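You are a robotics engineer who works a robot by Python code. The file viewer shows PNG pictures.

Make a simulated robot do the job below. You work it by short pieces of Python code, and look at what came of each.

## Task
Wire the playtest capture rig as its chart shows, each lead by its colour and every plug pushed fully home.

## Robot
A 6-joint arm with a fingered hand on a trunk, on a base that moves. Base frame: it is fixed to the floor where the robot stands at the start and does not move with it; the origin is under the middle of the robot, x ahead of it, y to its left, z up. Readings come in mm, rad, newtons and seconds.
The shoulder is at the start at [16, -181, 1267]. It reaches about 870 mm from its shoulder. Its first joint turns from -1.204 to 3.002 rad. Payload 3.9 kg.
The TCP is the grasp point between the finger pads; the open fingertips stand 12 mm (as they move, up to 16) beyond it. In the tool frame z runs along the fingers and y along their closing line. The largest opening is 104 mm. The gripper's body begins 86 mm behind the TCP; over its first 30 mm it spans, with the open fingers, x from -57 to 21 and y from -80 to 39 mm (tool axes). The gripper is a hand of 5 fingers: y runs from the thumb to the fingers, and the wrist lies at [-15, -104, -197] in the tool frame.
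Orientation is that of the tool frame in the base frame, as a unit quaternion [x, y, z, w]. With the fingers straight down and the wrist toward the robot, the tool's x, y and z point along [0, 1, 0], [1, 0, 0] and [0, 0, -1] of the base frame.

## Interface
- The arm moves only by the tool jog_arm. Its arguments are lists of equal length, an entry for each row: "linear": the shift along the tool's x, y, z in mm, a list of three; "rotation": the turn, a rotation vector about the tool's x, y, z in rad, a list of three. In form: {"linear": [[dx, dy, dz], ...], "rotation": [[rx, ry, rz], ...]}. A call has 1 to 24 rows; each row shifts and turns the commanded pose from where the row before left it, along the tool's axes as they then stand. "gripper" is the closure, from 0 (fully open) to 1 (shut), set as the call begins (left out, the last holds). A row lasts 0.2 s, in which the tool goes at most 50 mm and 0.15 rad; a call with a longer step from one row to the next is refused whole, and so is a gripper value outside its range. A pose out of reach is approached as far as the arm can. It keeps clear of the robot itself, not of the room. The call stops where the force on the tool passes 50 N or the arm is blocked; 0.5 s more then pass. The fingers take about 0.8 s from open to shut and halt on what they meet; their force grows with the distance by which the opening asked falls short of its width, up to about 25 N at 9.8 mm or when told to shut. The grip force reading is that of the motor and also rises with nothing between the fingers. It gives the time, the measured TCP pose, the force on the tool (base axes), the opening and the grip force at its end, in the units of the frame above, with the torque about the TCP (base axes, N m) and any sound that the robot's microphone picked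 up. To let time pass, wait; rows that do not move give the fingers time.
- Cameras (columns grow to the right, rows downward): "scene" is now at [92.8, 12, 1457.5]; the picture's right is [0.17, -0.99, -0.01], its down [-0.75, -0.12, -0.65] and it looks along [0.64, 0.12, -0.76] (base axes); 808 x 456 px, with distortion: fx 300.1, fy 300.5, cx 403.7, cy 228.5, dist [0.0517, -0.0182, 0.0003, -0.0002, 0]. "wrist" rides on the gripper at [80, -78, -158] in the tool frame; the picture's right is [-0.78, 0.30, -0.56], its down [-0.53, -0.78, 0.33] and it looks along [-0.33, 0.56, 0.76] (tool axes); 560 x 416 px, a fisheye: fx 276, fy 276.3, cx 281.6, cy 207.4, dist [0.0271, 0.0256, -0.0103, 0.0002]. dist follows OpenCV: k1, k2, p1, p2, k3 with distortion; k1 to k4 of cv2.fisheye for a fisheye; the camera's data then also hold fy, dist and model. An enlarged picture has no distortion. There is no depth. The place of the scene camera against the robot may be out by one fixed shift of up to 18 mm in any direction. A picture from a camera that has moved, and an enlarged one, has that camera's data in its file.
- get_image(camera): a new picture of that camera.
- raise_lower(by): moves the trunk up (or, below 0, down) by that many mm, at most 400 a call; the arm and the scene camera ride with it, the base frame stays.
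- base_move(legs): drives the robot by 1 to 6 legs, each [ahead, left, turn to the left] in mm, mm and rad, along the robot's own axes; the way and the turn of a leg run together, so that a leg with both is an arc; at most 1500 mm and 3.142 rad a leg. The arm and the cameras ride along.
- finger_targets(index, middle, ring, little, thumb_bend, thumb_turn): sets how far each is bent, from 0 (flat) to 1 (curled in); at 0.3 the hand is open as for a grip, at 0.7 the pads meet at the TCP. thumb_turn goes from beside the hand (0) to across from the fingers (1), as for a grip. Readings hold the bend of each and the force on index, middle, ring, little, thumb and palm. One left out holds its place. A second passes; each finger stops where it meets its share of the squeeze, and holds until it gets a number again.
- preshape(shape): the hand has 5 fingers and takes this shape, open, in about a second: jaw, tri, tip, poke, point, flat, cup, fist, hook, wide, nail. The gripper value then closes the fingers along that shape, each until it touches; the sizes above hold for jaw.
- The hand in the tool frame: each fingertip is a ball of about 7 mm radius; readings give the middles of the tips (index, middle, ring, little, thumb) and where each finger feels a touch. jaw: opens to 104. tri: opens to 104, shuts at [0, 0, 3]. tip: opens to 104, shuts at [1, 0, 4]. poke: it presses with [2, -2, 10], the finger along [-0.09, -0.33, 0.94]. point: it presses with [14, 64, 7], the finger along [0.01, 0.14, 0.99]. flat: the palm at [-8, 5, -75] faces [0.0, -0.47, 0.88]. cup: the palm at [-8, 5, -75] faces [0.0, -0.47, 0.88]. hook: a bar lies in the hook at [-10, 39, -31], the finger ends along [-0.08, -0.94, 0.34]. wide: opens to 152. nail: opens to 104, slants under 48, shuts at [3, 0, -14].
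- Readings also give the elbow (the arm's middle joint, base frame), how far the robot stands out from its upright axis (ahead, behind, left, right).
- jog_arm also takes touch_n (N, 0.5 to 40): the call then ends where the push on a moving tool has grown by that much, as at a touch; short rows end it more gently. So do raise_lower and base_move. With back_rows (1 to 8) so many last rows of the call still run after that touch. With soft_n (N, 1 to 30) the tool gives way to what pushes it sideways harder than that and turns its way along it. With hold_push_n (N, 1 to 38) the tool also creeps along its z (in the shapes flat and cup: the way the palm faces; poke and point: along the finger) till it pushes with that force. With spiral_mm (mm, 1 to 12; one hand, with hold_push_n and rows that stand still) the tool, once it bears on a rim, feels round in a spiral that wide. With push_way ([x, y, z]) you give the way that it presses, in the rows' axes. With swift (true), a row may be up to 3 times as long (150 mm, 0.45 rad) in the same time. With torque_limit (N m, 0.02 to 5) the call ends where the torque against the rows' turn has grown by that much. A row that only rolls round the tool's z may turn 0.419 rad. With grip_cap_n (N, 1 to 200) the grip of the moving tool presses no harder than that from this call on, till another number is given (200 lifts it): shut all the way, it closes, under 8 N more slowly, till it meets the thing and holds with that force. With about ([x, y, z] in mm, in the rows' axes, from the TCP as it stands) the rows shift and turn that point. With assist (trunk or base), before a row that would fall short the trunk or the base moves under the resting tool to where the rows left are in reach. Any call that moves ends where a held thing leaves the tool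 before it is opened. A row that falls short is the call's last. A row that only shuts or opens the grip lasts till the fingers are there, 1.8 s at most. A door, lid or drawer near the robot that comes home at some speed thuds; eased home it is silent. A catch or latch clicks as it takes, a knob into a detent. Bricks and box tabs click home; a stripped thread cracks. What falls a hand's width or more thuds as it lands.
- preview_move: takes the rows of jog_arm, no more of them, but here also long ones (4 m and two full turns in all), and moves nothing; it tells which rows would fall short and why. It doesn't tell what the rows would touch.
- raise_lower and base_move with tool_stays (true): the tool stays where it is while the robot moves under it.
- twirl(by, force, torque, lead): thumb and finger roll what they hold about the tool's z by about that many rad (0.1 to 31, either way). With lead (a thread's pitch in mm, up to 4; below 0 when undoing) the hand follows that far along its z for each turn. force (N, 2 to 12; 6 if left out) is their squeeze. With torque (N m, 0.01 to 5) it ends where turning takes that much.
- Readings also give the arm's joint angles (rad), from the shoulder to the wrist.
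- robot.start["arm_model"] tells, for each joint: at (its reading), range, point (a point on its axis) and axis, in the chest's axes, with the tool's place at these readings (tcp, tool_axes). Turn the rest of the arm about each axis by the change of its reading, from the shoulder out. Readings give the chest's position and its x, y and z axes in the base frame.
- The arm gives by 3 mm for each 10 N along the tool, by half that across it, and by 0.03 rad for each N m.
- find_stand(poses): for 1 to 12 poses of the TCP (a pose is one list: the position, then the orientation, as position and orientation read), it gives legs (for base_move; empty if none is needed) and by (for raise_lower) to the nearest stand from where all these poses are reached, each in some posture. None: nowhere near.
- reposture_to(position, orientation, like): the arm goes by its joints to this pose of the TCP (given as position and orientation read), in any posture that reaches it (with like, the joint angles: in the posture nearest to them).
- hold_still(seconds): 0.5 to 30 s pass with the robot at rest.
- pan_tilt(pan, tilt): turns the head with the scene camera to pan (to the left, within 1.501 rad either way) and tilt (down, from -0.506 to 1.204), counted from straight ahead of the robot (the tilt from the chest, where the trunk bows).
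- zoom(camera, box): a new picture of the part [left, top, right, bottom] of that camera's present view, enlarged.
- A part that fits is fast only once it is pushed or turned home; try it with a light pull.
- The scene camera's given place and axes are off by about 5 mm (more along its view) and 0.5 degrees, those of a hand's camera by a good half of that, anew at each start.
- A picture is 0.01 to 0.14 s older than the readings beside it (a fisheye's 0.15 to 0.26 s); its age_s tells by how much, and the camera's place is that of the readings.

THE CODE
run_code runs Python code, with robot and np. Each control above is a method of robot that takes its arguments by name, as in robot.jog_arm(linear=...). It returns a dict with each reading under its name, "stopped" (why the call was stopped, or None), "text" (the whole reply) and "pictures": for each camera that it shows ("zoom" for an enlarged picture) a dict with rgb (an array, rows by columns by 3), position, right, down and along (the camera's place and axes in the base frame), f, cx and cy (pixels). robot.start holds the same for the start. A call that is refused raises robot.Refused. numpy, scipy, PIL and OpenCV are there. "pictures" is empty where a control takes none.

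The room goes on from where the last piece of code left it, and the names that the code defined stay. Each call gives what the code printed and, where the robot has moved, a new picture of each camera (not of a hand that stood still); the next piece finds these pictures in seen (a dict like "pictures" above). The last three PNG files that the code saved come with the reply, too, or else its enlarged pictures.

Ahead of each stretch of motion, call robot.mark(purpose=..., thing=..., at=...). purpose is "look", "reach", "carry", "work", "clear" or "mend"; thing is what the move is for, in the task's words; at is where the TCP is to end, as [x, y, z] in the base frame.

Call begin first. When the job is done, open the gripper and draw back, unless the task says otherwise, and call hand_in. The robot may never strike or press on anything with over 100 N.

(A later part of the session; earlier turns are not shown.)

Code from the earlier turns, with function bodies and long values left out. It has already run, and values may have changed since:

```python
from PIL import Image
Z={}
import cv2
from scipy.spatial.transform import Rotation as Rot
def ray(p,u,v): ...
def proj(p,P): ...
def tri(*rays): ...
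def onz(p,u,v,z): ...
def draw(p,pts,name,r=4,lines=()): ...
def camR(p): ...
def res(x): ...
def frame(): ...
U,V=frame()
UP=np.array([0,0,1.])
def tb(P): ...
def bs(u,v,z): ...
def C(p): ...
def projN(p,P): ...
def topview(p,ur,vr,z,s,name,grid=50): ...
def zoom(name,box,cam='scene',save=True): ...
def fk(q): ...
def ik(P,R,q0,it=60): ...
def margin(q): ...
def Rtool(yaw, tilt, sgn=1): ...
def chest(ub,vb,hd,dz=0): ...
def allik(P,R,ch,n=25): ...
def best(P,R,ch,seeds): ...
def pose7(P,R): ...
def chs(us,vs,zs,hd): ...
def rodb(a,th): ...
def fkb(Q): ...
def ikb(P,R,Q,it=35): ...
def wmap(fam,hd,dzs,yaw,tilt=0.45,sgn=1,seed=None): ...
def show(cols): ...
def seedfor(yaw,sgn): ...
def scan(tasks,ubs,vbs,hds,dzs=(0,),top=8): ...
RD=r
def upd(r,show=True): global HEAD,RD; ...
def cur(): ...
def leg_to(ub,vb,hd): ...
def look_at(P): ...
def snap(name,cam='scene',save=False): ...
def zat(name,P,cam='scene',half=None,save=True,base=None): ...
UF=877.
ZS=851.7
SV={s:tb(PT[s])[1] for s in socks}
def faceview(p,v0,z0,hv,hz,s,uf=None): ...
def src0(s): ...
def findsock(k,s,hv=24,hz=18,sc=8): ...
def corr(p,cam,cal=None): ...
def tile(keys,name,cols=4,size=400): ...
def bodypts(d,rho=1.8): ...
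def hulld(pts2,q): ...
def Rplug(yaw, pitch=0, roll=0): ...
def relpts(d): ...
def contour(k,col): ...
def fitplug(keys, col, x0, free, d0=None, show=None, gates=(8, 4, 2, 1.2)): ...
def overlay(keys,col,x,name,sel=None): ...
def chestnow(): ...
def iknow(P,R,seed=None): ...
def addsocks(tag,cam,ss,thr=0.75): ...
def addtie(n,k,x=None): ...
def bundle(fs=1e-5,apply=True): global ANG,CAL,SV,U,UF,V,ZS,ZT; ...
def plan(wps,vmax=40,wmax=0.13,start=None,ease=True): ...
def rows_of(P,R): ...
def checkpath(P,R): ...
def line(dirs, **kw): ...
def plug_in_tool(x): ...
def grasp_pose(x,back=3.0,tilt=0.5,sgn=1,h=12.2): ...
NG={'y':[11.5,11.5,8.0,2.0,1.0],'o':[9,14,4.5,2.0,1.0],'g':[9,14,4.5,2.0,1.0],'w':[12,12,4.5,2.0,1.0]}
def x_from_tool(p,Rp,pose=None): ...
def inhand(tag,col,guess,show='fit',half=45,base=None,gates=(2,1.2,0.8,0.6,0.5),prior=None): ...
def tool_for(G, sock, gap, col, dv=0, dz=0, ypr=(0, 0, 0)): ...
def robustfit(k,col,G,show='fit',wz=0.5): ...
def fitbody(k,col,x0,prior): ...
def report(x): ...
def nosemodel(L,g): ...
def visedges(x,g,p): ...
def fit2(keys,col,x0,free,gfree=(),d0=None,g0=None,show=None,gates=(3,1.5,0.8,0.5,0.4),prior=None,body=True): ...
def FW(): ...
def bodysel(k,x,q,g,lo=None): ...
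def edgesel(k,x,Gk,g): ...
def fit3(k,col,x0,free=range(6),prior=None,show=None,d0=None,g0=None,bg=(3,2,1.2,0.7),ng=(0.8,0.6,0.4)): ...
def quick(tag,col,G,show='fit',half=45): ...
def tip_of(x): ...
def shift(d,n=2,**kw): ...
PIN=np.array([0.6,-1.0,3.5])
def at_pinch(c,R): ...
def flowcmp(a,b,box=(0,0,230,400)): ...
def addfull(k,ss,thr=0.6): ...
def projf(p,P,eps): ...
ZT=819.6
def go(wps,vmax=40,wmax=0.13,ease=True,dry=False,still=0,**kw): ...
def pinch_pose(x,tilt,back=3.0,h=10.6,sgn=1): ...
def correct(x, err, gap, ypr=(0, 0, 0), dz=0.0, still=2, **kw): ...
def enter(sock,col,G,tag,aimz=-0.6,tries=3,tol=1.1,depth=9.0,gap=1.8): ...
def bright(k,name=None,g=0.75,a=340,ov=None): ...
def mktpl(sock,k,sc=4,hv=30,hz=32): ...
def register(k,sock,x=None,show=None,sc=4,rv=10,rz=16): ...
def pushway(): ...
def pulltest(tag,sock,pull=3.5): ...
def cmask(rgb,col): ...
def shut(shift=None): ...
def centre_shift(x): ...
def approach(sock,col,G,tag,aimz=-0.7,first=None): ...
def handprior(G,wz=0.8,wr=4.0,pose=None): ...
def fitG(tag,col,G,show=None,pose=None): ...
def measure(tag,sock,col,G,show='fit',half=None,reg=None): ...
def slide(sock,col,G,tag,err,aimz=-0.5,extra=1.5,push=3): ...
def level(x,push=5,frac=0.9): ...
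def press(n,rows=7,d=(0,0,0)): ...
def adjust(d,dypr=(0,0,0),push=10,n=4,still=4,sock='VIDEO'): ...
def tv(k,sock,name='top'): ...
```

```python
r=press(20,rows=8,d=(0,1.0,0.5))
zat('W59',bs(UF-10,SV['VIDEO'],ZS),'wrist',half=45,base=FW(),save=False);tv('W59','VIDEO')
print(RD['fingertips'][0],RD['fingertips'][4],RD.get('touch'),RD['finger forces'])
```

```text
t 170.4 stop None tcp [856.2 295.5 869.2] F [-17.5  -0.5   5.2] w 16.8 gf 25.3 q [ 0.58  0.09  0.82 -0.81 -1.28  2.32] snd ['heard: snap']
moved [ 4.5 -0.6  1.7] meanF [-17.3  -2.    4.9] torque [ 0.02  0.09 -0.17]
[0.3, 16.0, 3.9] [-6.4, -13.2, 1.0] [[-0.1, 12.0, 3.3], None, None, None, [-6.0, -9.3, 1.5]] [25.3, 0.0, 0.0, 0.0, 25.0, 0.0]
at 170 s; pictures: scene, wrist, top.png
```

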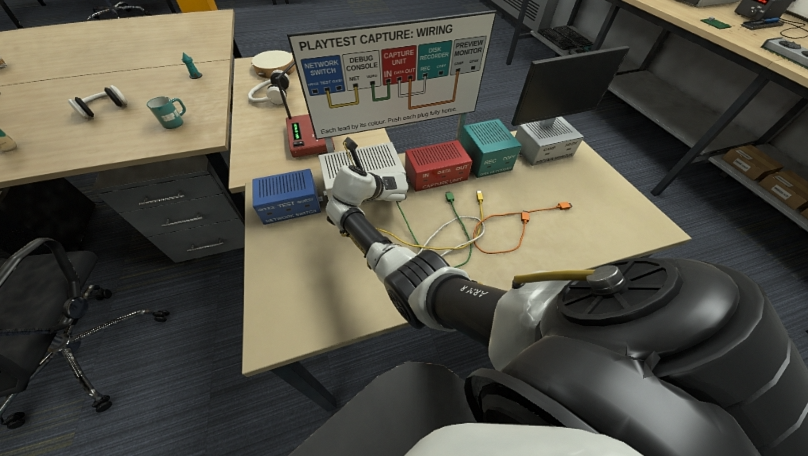

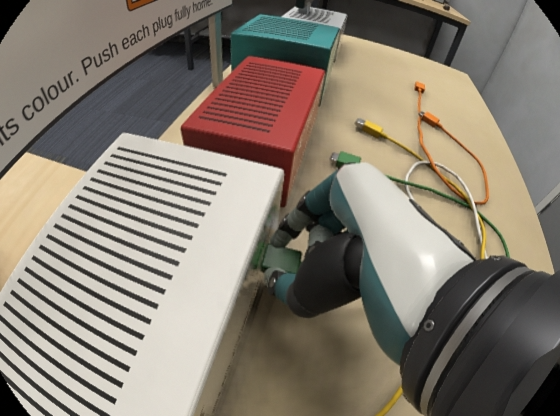

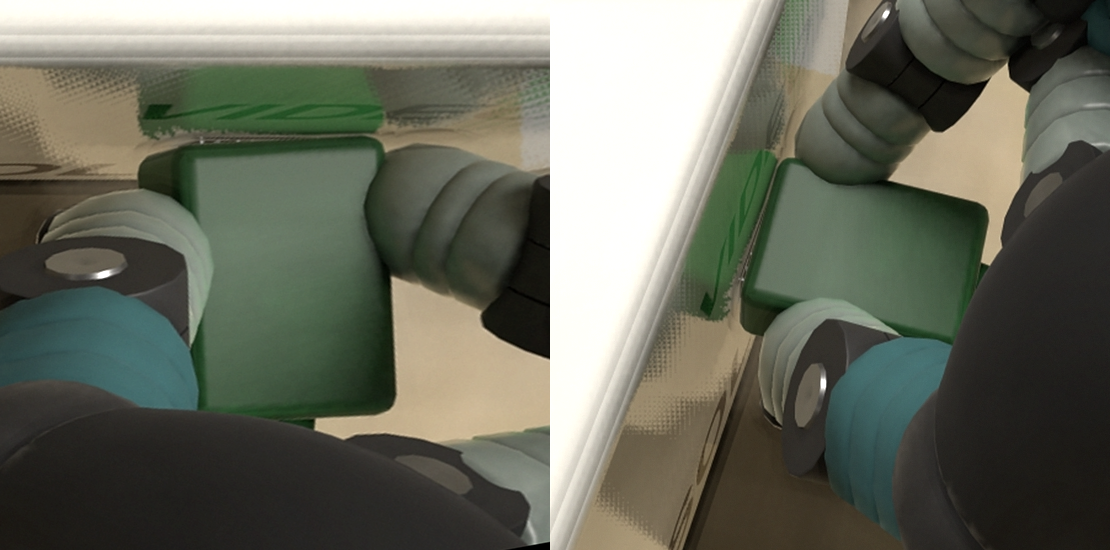

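```python
def finish(sock,tag,reseat=10,dv=0.,dz=0.,opening=0.62):
    r=pulltest(tag,sock,3.0)
    zat(tag+'a',bs(UF-10,SV[sock],ZS),'wrist',half=45,base=FW(),save=False)
    r=press(reseat,rows=5,d=(0,dv,dz))
    robot.mark(purpose='clear',thing=f'plug in {sock}',at=(cur()[0]+30*UP-15*U).tolist())
    F=tb(RD['wrist_force'])
    r=line([bs(0.12*F[0],0.25*F[1],0.25*F[2])]*2+[0*UP]*2,gripper=opening)
    zat(tag+'b',bs(UF-10,SV[sock],ZS),'wrist',half=45,base=FW(),save=False)
    v=SV[sock];Image.fromarray(np.clip(np.hstack([topview(tag+k,(825,880),(v-27,v+28),ZS+4,10,None,grid=0) for k in 'ab'])*1.3,0,255).astype(np.uint8)).save('top.png')
finish('VIDEO','W60',dv=1.0)
```

```text
t 172.3 stop None tcp [852.  297.5 868. ] F [ 6.  -3.4 -0.5] w 16.2 gf 25.1 q [ 0.54  0.09  0.89 -0.81 -1.3   2.3 ] snd []
moved [-4.1  1.9 -1.2] mean F [ 1.1 -2.7  0.8]
t 173.8 stop None tcp [856.4 297.  870.1] F [-10.8  -3.3   4.3] w 16.0 gf 24.6 q [ 0.57  0.09  0.83 -0.81 -1.29  2.32] snd []
moved [ 4.4 -0.5  2.1] meanF [-9.4 -3.7  3.8] torque [ 0.01  0.05 -0.12]
t 175.0 stop None tcp [857.7 298.4 870.5] F [-3.4  0.1 -0.3] w 44.6 gf 2.9 q [ 0.56  0.09  0.85 -0.81 -1.29  2.31] snd []
at 175 s; pictures: scene, wrist, top.png
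```

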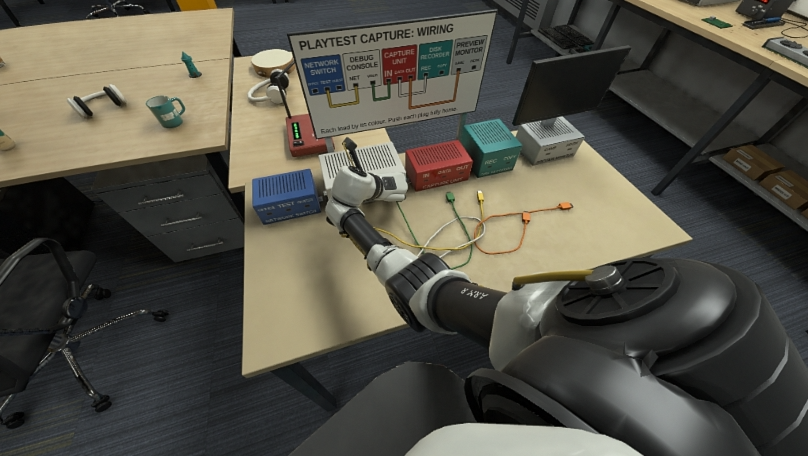

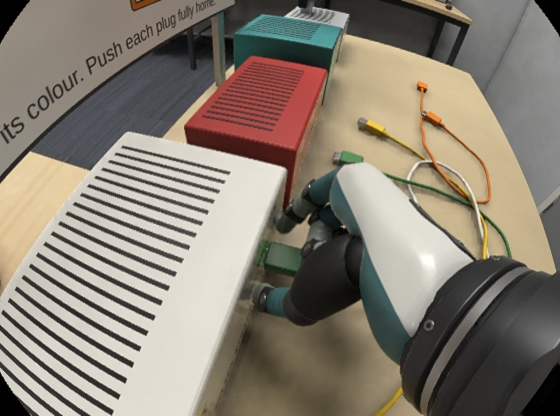

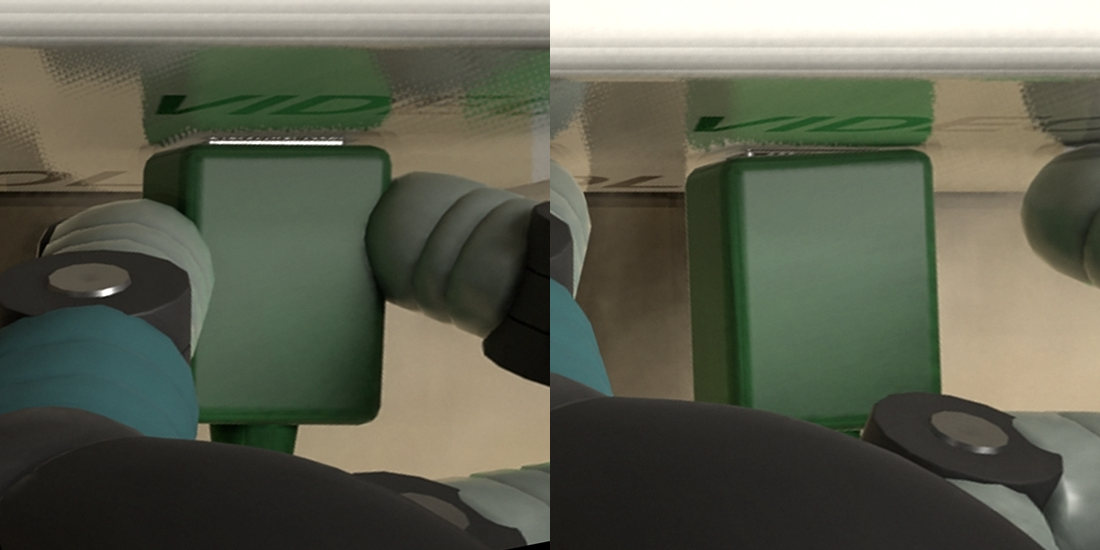

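```python
zat('W61g',bs(808,123,826),'wrist',half=40,base=FW(),save=False)
b=snap('S61');zat('S61g',bs(808,123,826),half=30,base=b,save=False)
xg,e,m=fit3('S61g','g',[808,123,ZT+6.5,0,0,0],free=[0,1,3],bg=(12,8,5,3,1.5,0.7),ng=(),show='fit0');print(xg[:6],e,m)
if m>60 and e<0.4:
    Pg,Rg=pinch_pose(xg,0.66,back=5.5,h=42);P,R=cur()
    robot.mark(purpose='reach',thing='green lead plug',at=pinch_pose(xg,0.66)[0].tolist())
    r=go([(P+16*UP-9*U,R),(P+32*UP-22*U-25*V,R),(Pg+15*UP-5*U+30*V,Rg),(Pg-4*U,Rg)],vmax=25,still=2,gripper=0.64)
    zat('W62p',bs(*xg[:3]),'wrist',half=45,base=FW(),save=False)
    xg,e,m=fit3('W62p','g',xg,free=[0,1,3],bg=(5,3,2,1.2,0.7,0.4),ng=(),show='fit1');print(xg[:6],e,m)
```

```text
[808.645 123.516 826.1    -0.077   0.      0.   ] 0.237 110
t 176.0 stop stopped in row 3: the held thing left the tool; the commanded pose is now the measured one tcp [851.4 296.9 883.1] F [-0.  -0.7  0.7] w 37.1 gf 0.1 q [ 0.53  0.09  0.96 -0.79 -1.34  2.26] snd []
[813.879 132.217 826.1    -0.085   0.      0.   ] 0.104 45
at 176 s; pictures: scene, wrist, fit0.png, fit1.png
```

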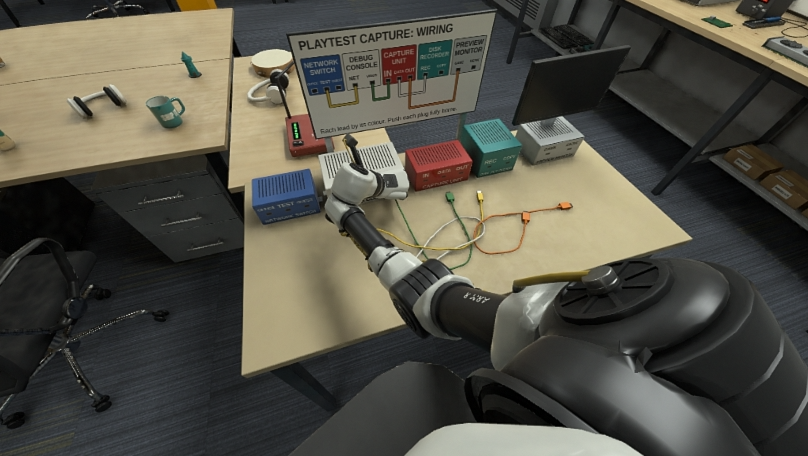

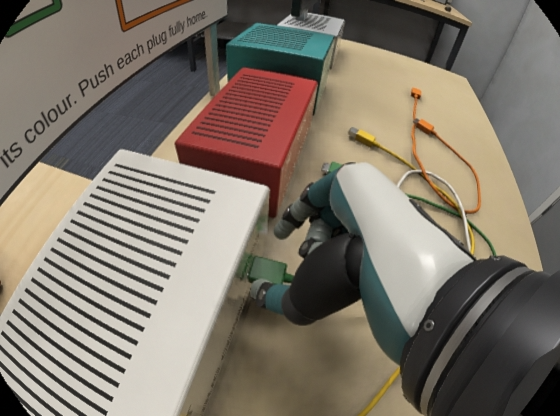

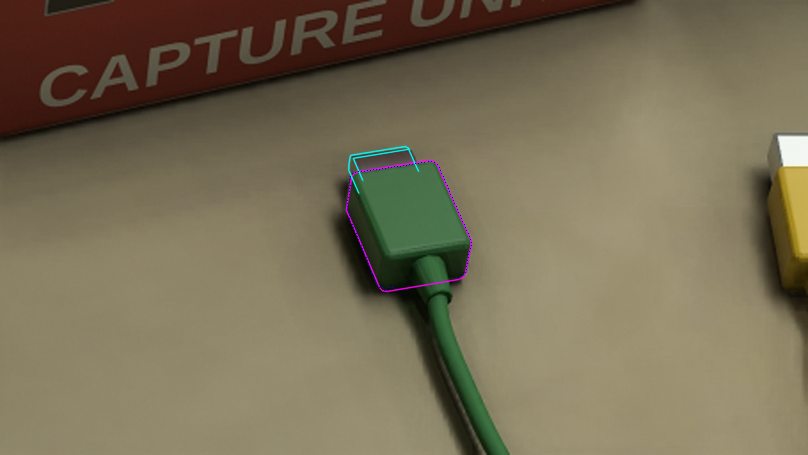

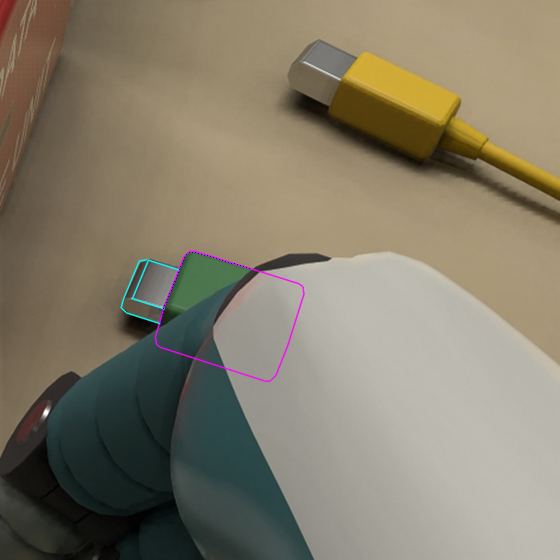

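```python
xg=np.r_[808.6,123.5,ZT+6.5,-0.077,0,0]
Pg,Rg=pinch_pose(xg,0.66,back=5.5,h=42);P,R=cur()
r=go([(P+18*UP-14*U-25*V,R),(Pg+15*UP-5*U+30*V,Rg),(Pg-4*U,Rg)],vmax=25,still=2)
zat('W62p',bs(*xg[:3]),'wrist',half=45,base=FW(),save=False)
xg,e,m=fit3('W62p','g',xg,free=[0,1,3],bg=(5,3,2,1.2,0.7,0.4),ng=(),show='fit1');print(xg[:6],e,m)
b=snap('S62');zat('S62z',bs(820,360,850),half=60,base=b)
```

```text
t 178.4 stop None tcp [798.2 124.6 864.9] F [-0.7  0.1  0.1] w 38.7 gf 0.1 q [ 0.15  0.43  1.3  -0.46 -1.26  2.35] snd []
[809.737 124.588 826.1    -0.09    0.      0.   ] 0.174 132
at 178 s; pictures: scene, wrist, fit1.png, S62z.png
```

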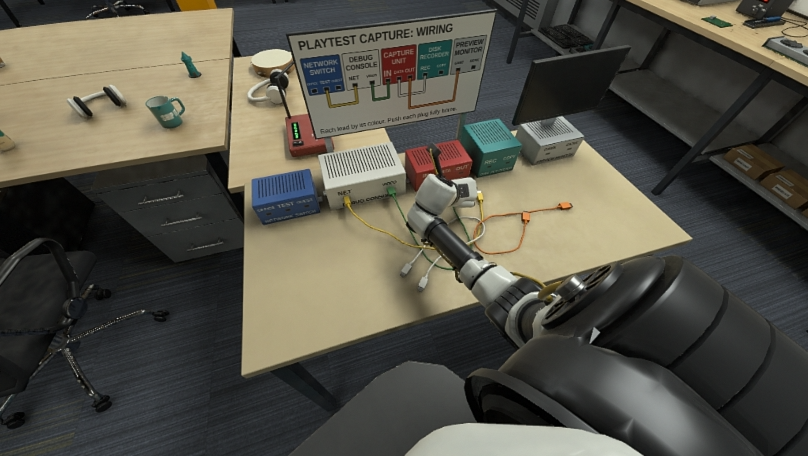

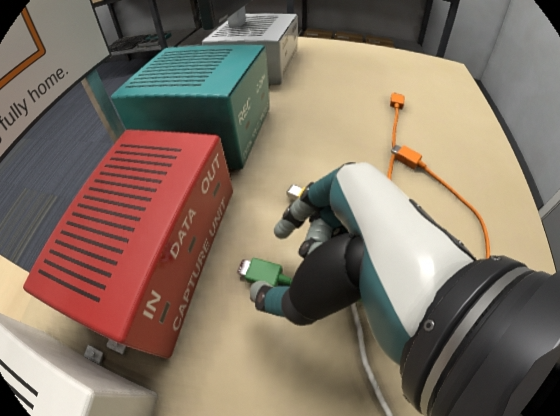

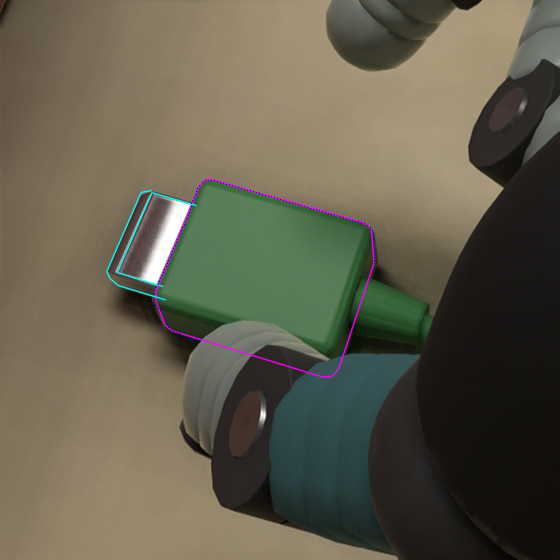

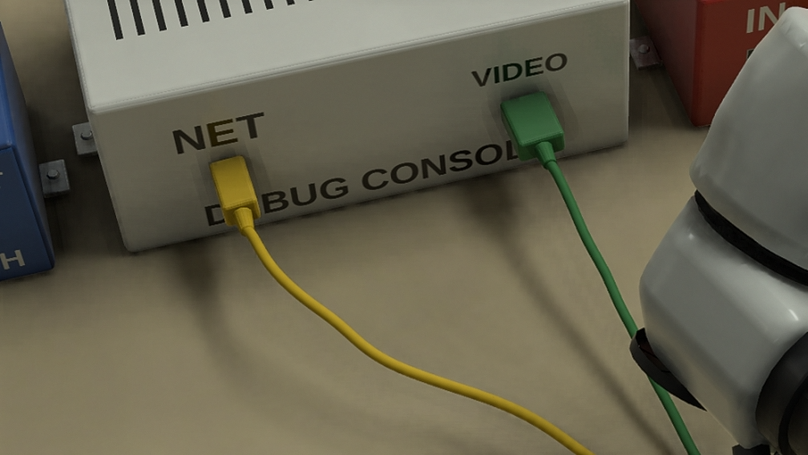

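```python
def pick(x,col,tag,tilt=0.66,back=5.5,opening=0.68):
    Pg,Rg=pinch_pose(x,tilt,back=back,h=11.6)
    r=go([(Pg+14*UP-1*U,Rg),(Pg,Rg)],vmax=12,gripper=opening)
    r=line([-0.7*UP]*5,touch_n=1.5);P,R=cur();print('pinch height',(P+R@PIN)[2]-ZT,r['finger forces'],r.get('touch'))
    if not r['stopped']: line([0*UP]*2)
    zat(tag,bs(*x[:3]),'wrist',half=45,base=FW(),save=False)
    x,e,m=fit3(tag,col,x,free=[0,1,3],bg=(3,2,1.2,0.7),ng=(0.6,0.4),show='fit1');print(x[:6],e,m)
    p,Rp=plug_in_tool(x);print(p,Rot.from_matrix(Rtool(0,tilt,1).T@Rplug(0)@Rp.T).as_rotvec())
    shut(centre_shift(x))
    return (np.array([p[0],-0.5,p[2]]),Rp),x
G,xg=pick(xg,'g','W63')
robot.mark(purpose='carry',thing='green lead plug to IN',at=tool_for(G,'IN',6,'g')[0].tolist())
P,R=cur();Pp,Rp_=tool_for(G,'IN',6,'g',dv=-1.0,dz=0.5)
r=go([(P+14*UP+2*U,R),(Pp-12*U-10*V,Rp_),(Pp,Rp_)],vmax=16,wmax=0.1,still=2)
G,x,err=measure('W64','IN','g',G,'fit0',reg='reg')
```

```text
t 179.6 stop None tcp [797.5 123.7 832.6] F [-0.  -0.8 -1. ] w 36.3 gf 0.2 q [ 0.18  0.4   1.17 -0.51 -1.16  2.42] snd []
t 181.1 stop stopped in row 5: the force on the tool changed by as much as was asked; the commanded pose now lies on the row's line, as far along as the tool got tcp [798.6 121.7 832.2] F [ 0.3 -1.3  0.4] w 34.9 gf 0.0 q [ 0.18  0.4   1.16 -0.51 -1.16  2.42] snd []
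pinch height 10.200027486559065 [0.0, 0.1, 0.1, 0.0, 0.7, 0.1] [None, None, None, None, [-4.9, -27.4, 12.2]]
[810.526 123.136 826.1    -0.09    0.      0.   ] 0.2 299
[ 5.573 -2.396 12.013] [ 0.009 -0.004 -0.001]
t 182.8 stop None tcp [798.6 124.1 831.9] F [ 1.1 -0.8  2.9] w 12.5 gf 25.0 q [ 0.18  0.39  1.16 -0.52 -1.16  2.42] snd []
[0.3, 14.3, 3.6] [1.1, -14.9, 2.8] [[0.1, 10.9, 4.8], None, None, None, [1.2, -10.3, 2.3]] [27.0, 0.0, 0.0, 0.0, 24.5, 0.1]
t 184.8 stop None tcp [826.6 181.6 867. ] F [-0.1  0.5 -1.2] w 15.0 gf 11.7 q [ 0.26  0.32  1.22 -0.56 -1.21  2.28] snd []
0.16 212 plug [838.203 181.46  861.698  -0.052  -0.009   0.026] in tool [ 5.88  0.2  11.29] rel ypr [-0.057  0.169  0.014] tip [860.72 180.29 861.5 ]
face 0.67 dv,dz -1.8 -0.24  at ZS: du,dv [-0.1 -1.7] TIP - SOCKET [-4.92 -1.75  0.59] ypr [-0.052 -0.009  0.026] grip 11.7
at 185 s; pictures: scene, wrist, fit1.png, fit0.png, reg.png
```

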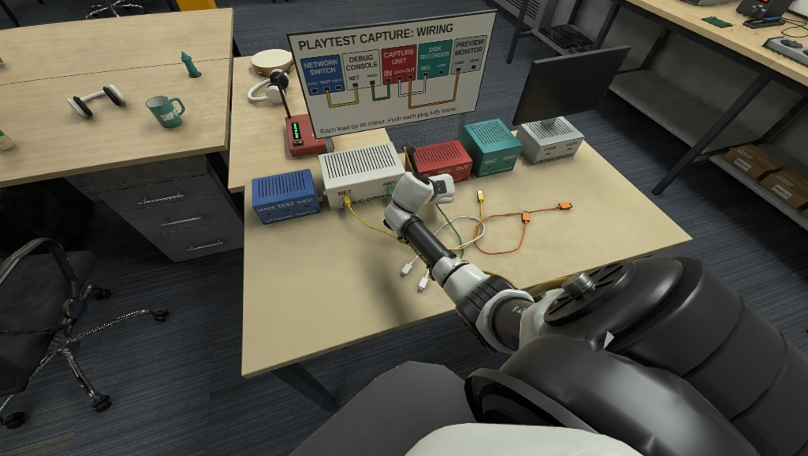

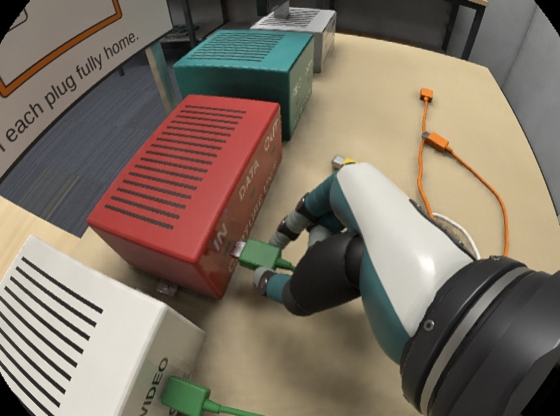

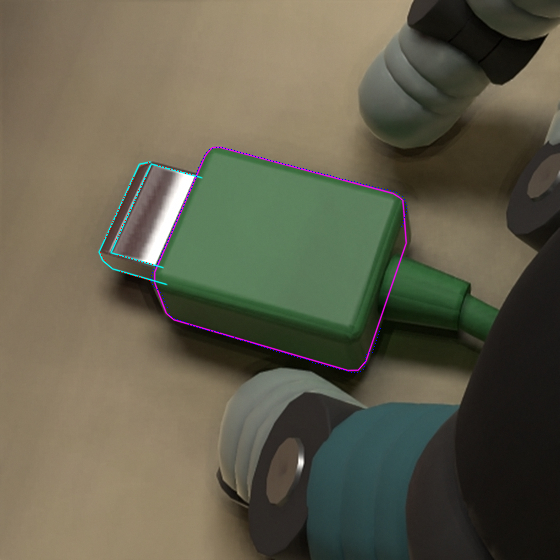

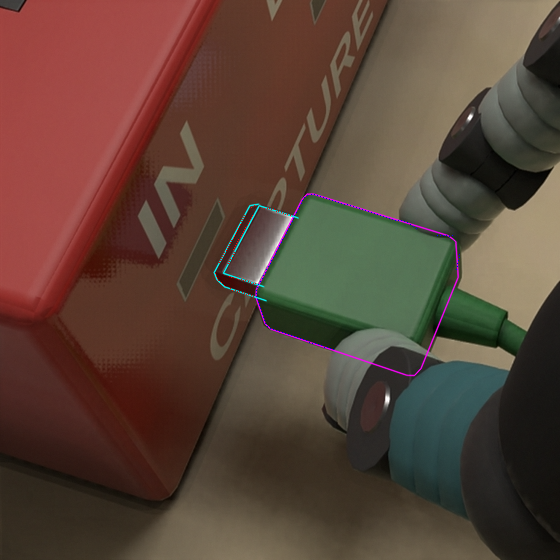

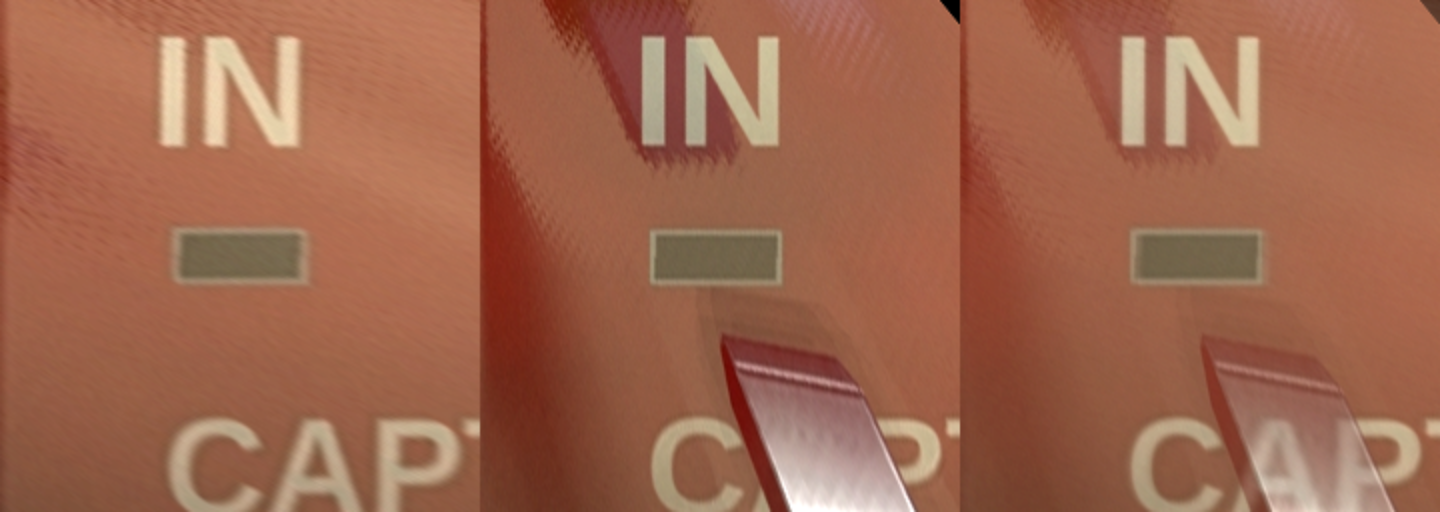

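```python
def touchin(sock,col,G,x,err,tag,aimv=-0.3,aimz=0.3,ypr=(0,0,0),usepitch=False):
    P,R=cur();tip=bs(*tip_of(x));cy=x[3:6].copy()
    if not usepitch: cy[1]*=0.5
    dR=Rot.from_matrix(Rplug(*ypr)@Rplug(*cy).T).as_rotvec();g=-err[0];n=max(2,int(round((g-1.2)/1.5)))
    Ps,Rs=[P],[R]
    for i in range(1,n+1):
        Q=Rot.from_rotvec(dR*i/n).as_matrix();Ps.append(tip+Q@(P-tip)+bs(max(g-1.2,0),aimv-err[1],aimz-err[2])*i/n);Rs.append(Q@R)
    for i in range(7): Ps.append(Ps[-1]+0.9*U);Rs.append(Rs[-1])
    L,W=rows_of(np.array(Ps),np.array(Rs))
    robot.mark(purpose='work',thing=f'plug into {sock}',at=(P+(NG[col][0]+g)*U).tolist())
    r=upd(robot.jog_arm(linear=L+[[0,0,0]]*2,rotation=W+[[0,0,0]]*2,touch_n=2.2))
    return measure(tag,sock,col,G,'fit0',reg='reg')
G,x,err=touchin('IN','g',G,x,err,'W65')
```

```text
t 187.1 stop stopped in row 9: the force on the tool changed by as much as was asked; the commanded pose now lies on the row's line, as far along as the tool got tcp [833.1 180.9 867.9] F [-1.   0.2 -0.1] w 15.4 gf 15.4 q [ 0.26  0.33  1.19 -0.58 -1.15  2.26] snd []
0.123 208 plug [843.359 185.368 862.509   0.039  -0.073  -0.039] in tool [ 4.98 -4.02 10.64] rel ypr [-0.017  0.239 -0.016] tip [865.83 186.25 860.87]
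face 0.54 dv,dz 0.63 -0.77  at ZS: du,dv [-0.31  0.97] TIP - SOCKET [ 0.4   1.54 -0.04] ypr [ 0.039 -0.073 -0.039] grip 15.4
at 187 s; pictures: scene, wrist, fit0.png, reg.png
```

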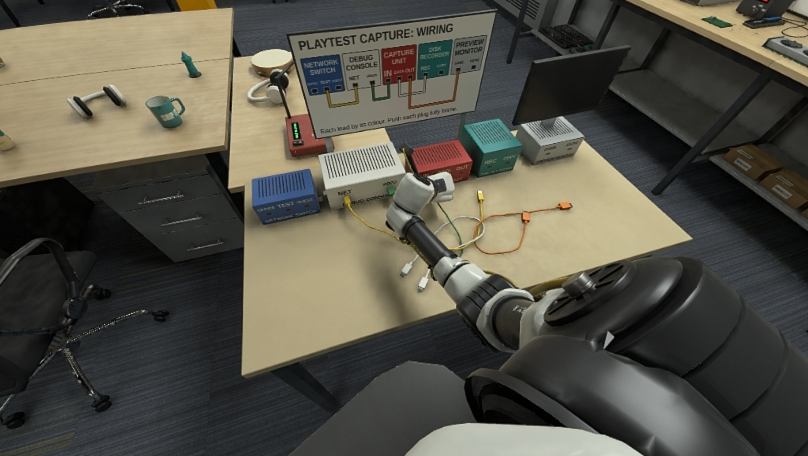

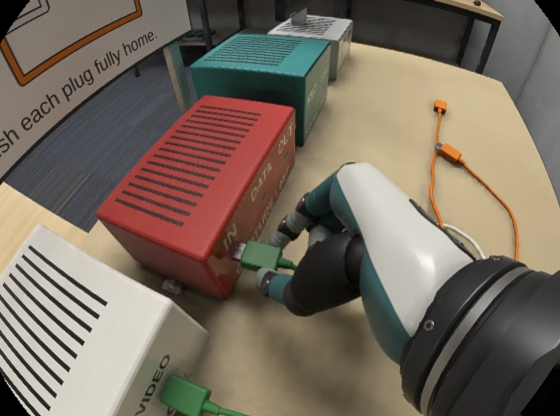

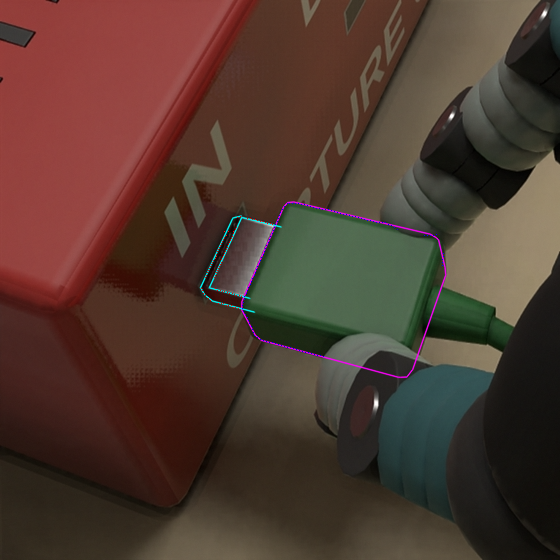

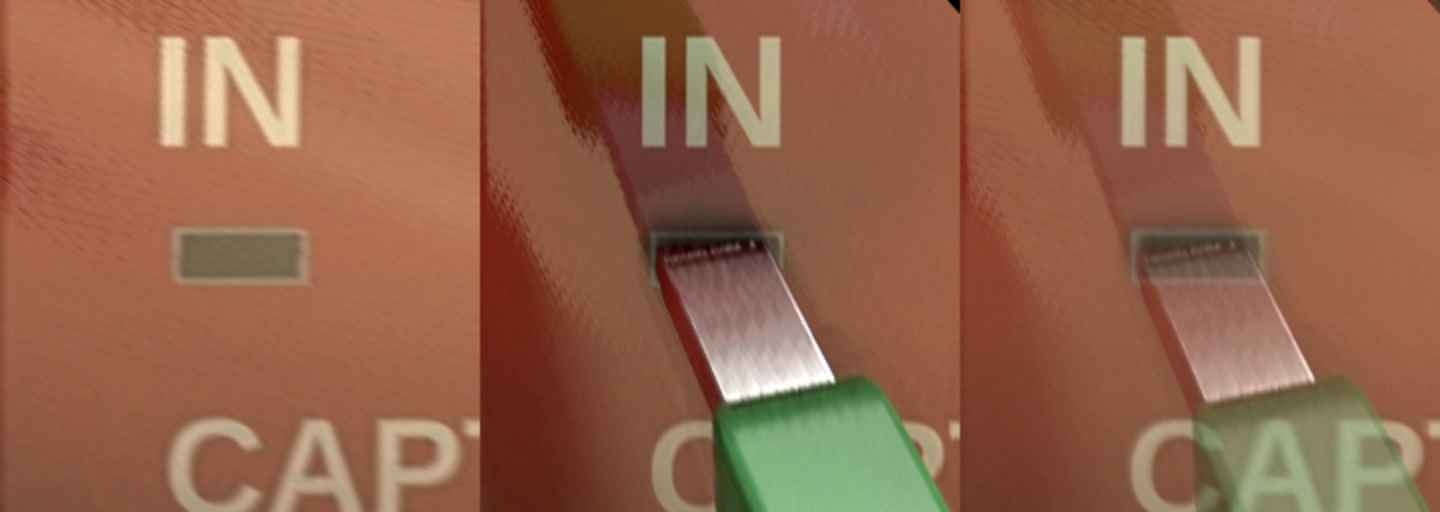

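```python
r=adjust((0,-0.3,-0.5),(-0.05,0,0),push=5,n=3,still=3,sock='IN')
def state(tag,sock,col):
    zat(tag,bs(UF-12,SV[sock],ZS),'wrist',half=48,base=FW(),save=False);tv(tag,sock)
    print(RD['fingertips'][0],RD['fingertips'][4],RD['finger forces'])
state('W66','IN','g')
x,e,m=fitG('W66','g',G);G=report(x)
```

```text
t 188.4 stop None tcp [834.2 183.6 866.6] F [-3.7  0.9  1.1] w 14.1 gf 25.0 q [ 0.3   0.31  1.15 -0.61 -1.18  2.29] snd []
moved [ 1.1  2.8 -1.3] meanF [-3.9 -0.7  0.3] torque [ 0.02 -0.01  0.02]
[0.1, 16.1, 3.0] [0.1, -13.6, 1.6] [24.0, 0.0, 0.0, 0.0, 24.3, 0.0]
plug [844.597 184.659 862.532   0.009  -0.085  -0.049] in tool [ 5.73 -1.07  9.59] rel ypr [ 0.006  0.247 -0.017] tip [867.06 184.87 860.62]
at 188 s; pictures: scene, wrist, top.png
```

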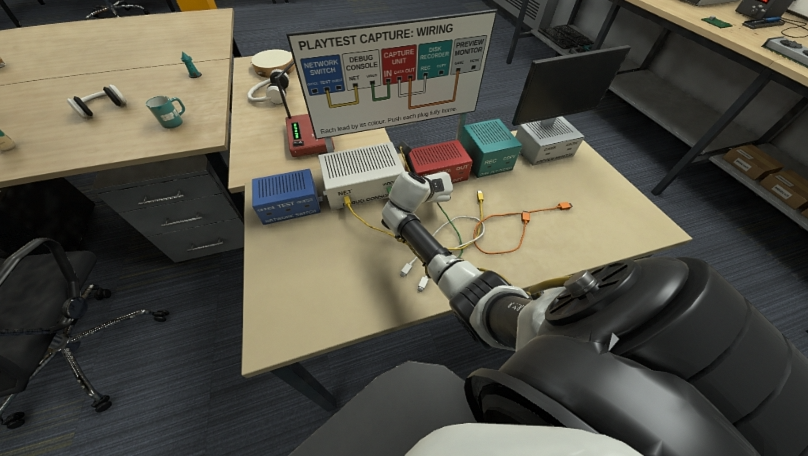

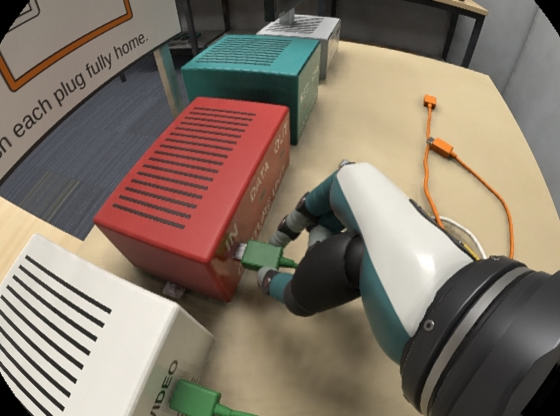

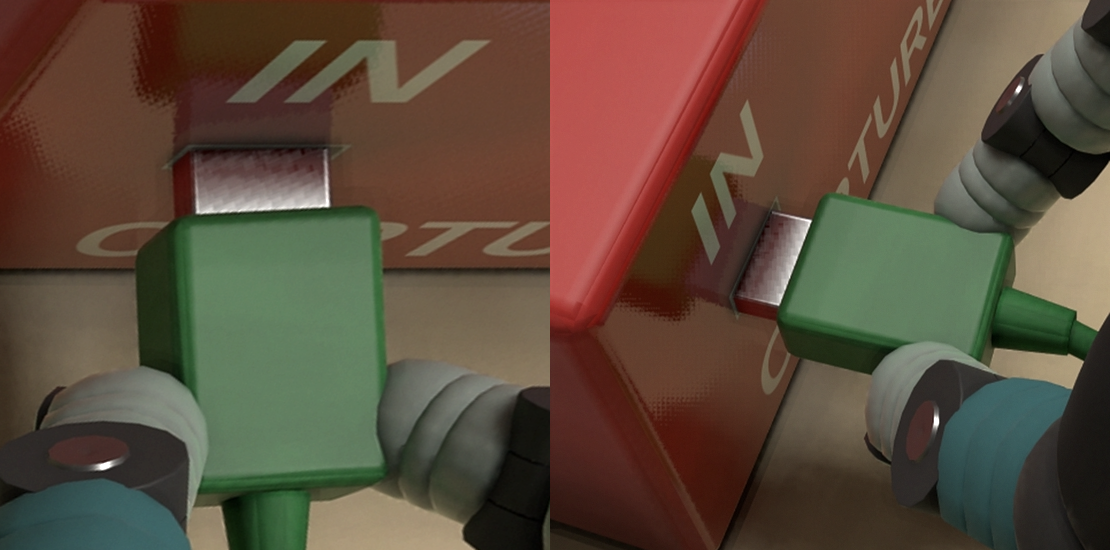

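```python
robot.mark(purpose='work',thing='green plug into IN',at=(cur()[0]+12*U).tolist())
r=press(18,rows=7,d=(0,1.0,0))
state('gi1','IN','g')
```

```text
t 190.2 stop None tcp [841.6 181.3 867.5] F [-12.5   0.1   2.4] w 13.7 gf 25.4 q [ 0.34  0.31  1.1  -0.61 -1.17  2.29] snd ['heard: snap']
moved [ 7.4 -2.3  0.9] meanF [-11.3  -1.    1.4] torque [-0.01  0.   -0.04]
[0.1, 16.1, 3.0] [-0.4, -14.3, 1.2] [24.8, 0.1, 0.1, 0.1, 25.2, 0.1]
at 190 s; pictures: scene, wrist, top.png
```

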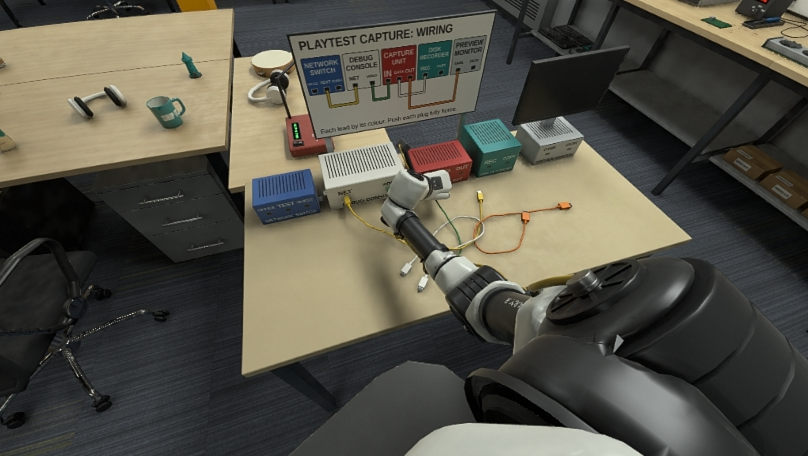

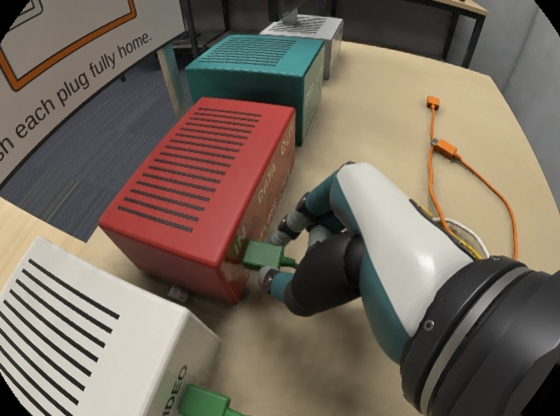

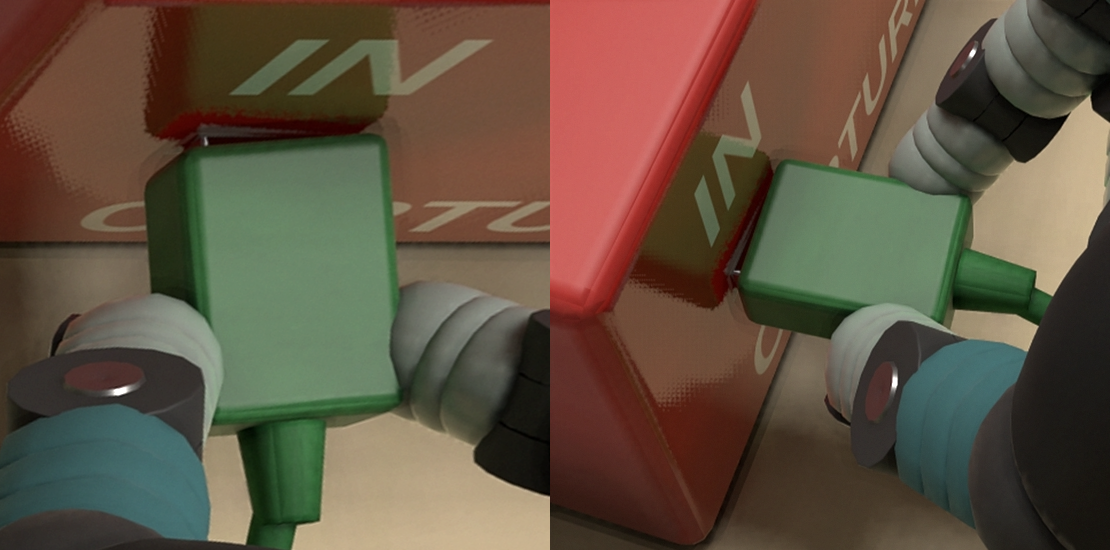

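```python
finish('IN','gi2',reseat=12,dv=2.0)
```

```text
t 191.9 stop None tcp [839.9 184.8 865.2] F [ 5.3  1.3 -1.3] w 13.7 gf 25.0 q [ 0.31  0.3   1.13 -0.61 -1.17  2.3 ] snd []
moved [-1.7  3.4 -2.3] mean F [ 1.7  0.2 -0.6]
t 193.2 stop None tcp [842.2 184.8 867.2] F [-9.7 -2.1  1.5] w 13.8 gf 25.2 q [ 0.34  0.3   1.09 -0.62 -1.17  2.3 ] snd []
moved [2.3 0.  2. ] meanF [-9.4 -1.7  1.7] torque [-0.01 -0.02 -0.09]
t 195.2 stop None tcp [846.6 183.4 866.7] F [ 0.1  0.3 -0.1] w 42.5 gf 0.0 q [ 0.34  0.3   1.09 -0.61 -1.16  2.3 ] snd []
at 195 s; pictures: scene, wrist, top.png
```

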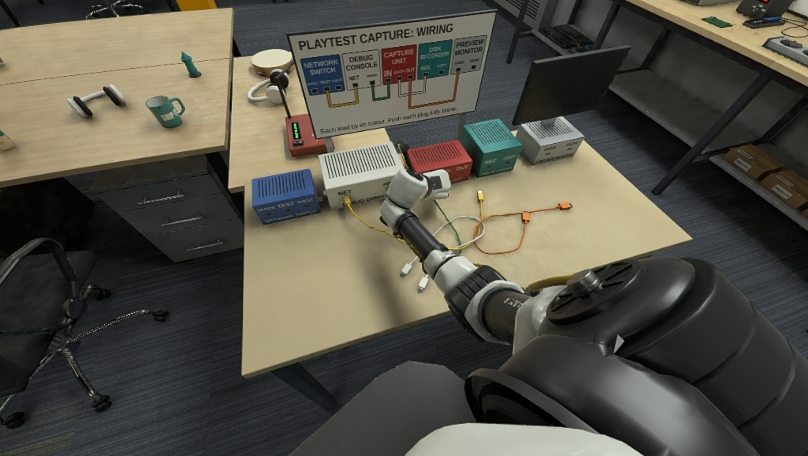

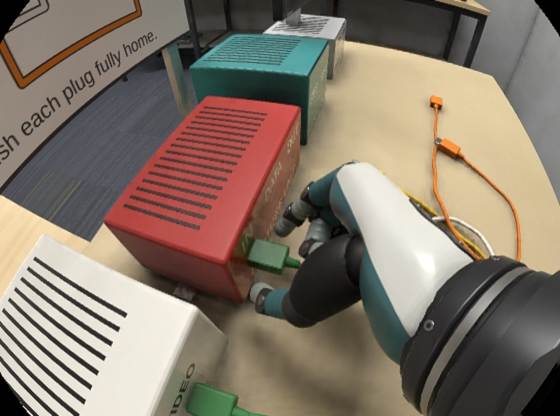

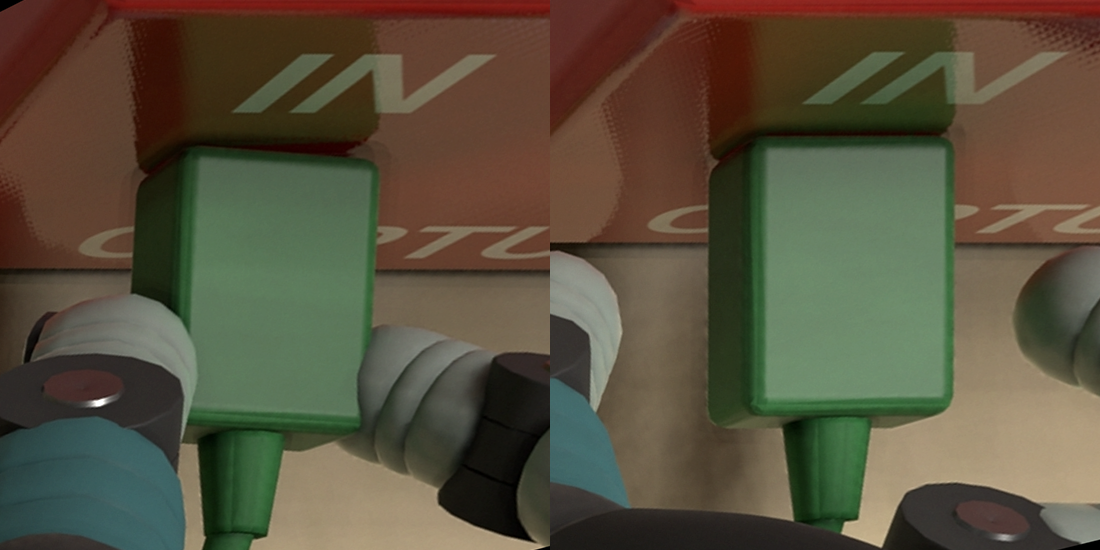

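```python
b=snap('S40')
zat('S40a',bs(660,80,ZT),'scene',half=110,base=b)
topview('S40a',(450,880),(-320,420),ZT+4,1.6,'tv')
print(RD['robot x, y, heading'],tb([*RD['robot x, y, heading'][:2],0]))
```

```text
[81.3, 485.4, 0.56] [162.82  464.449   0.   ]
at 195 s; pictures: S40a.png, tv.png
```

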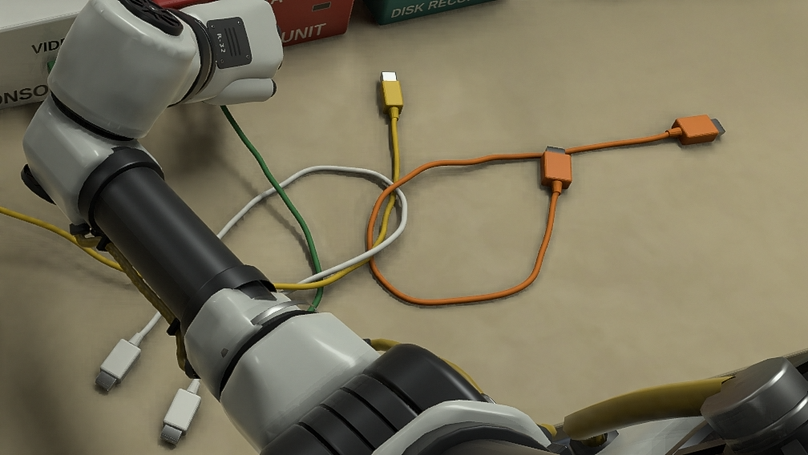

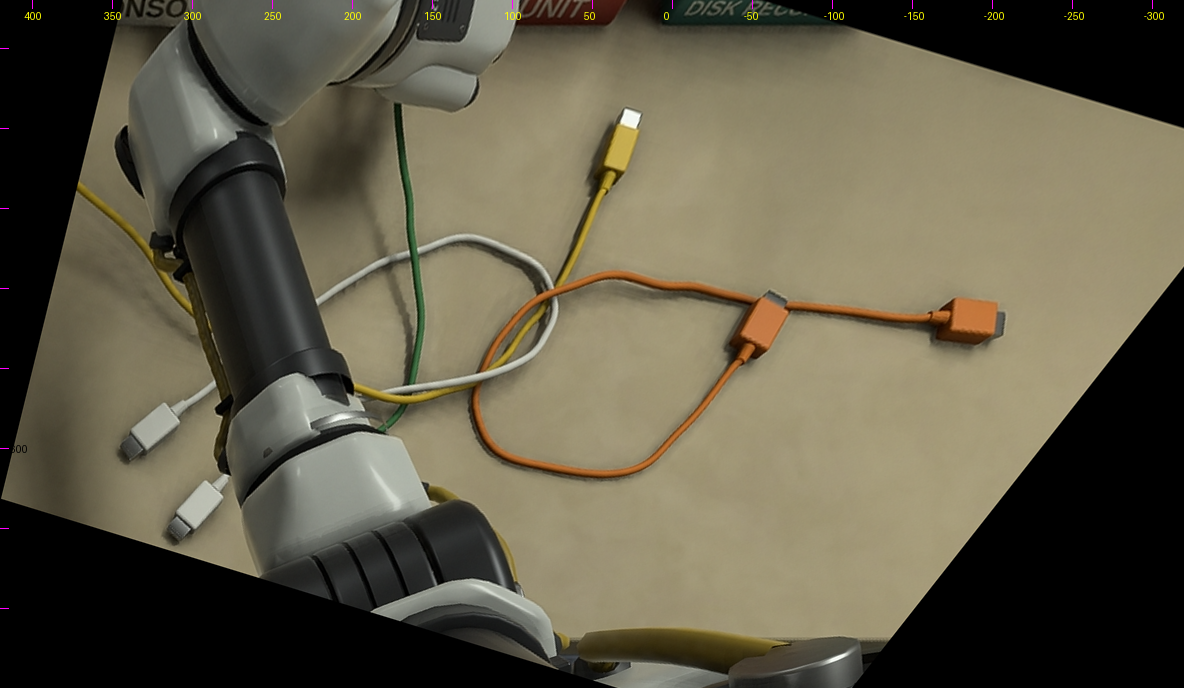

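```python
zat('S40b',bs(665,105,ZT),'scene',half=45,base=b)
im=Z['S40b']['rgb'];Image.fromarray(cv2.resize(im,None,fx=1.5,fy=1.5,interpolation=cv2.INTER_CUBIC)).save('S40b.png')
zat('W40b',bs(685,-40,ZT),'wrist',half=90,base=FW())
```

```text
at 195 s; pictures: S40b.png, W40b.png
```

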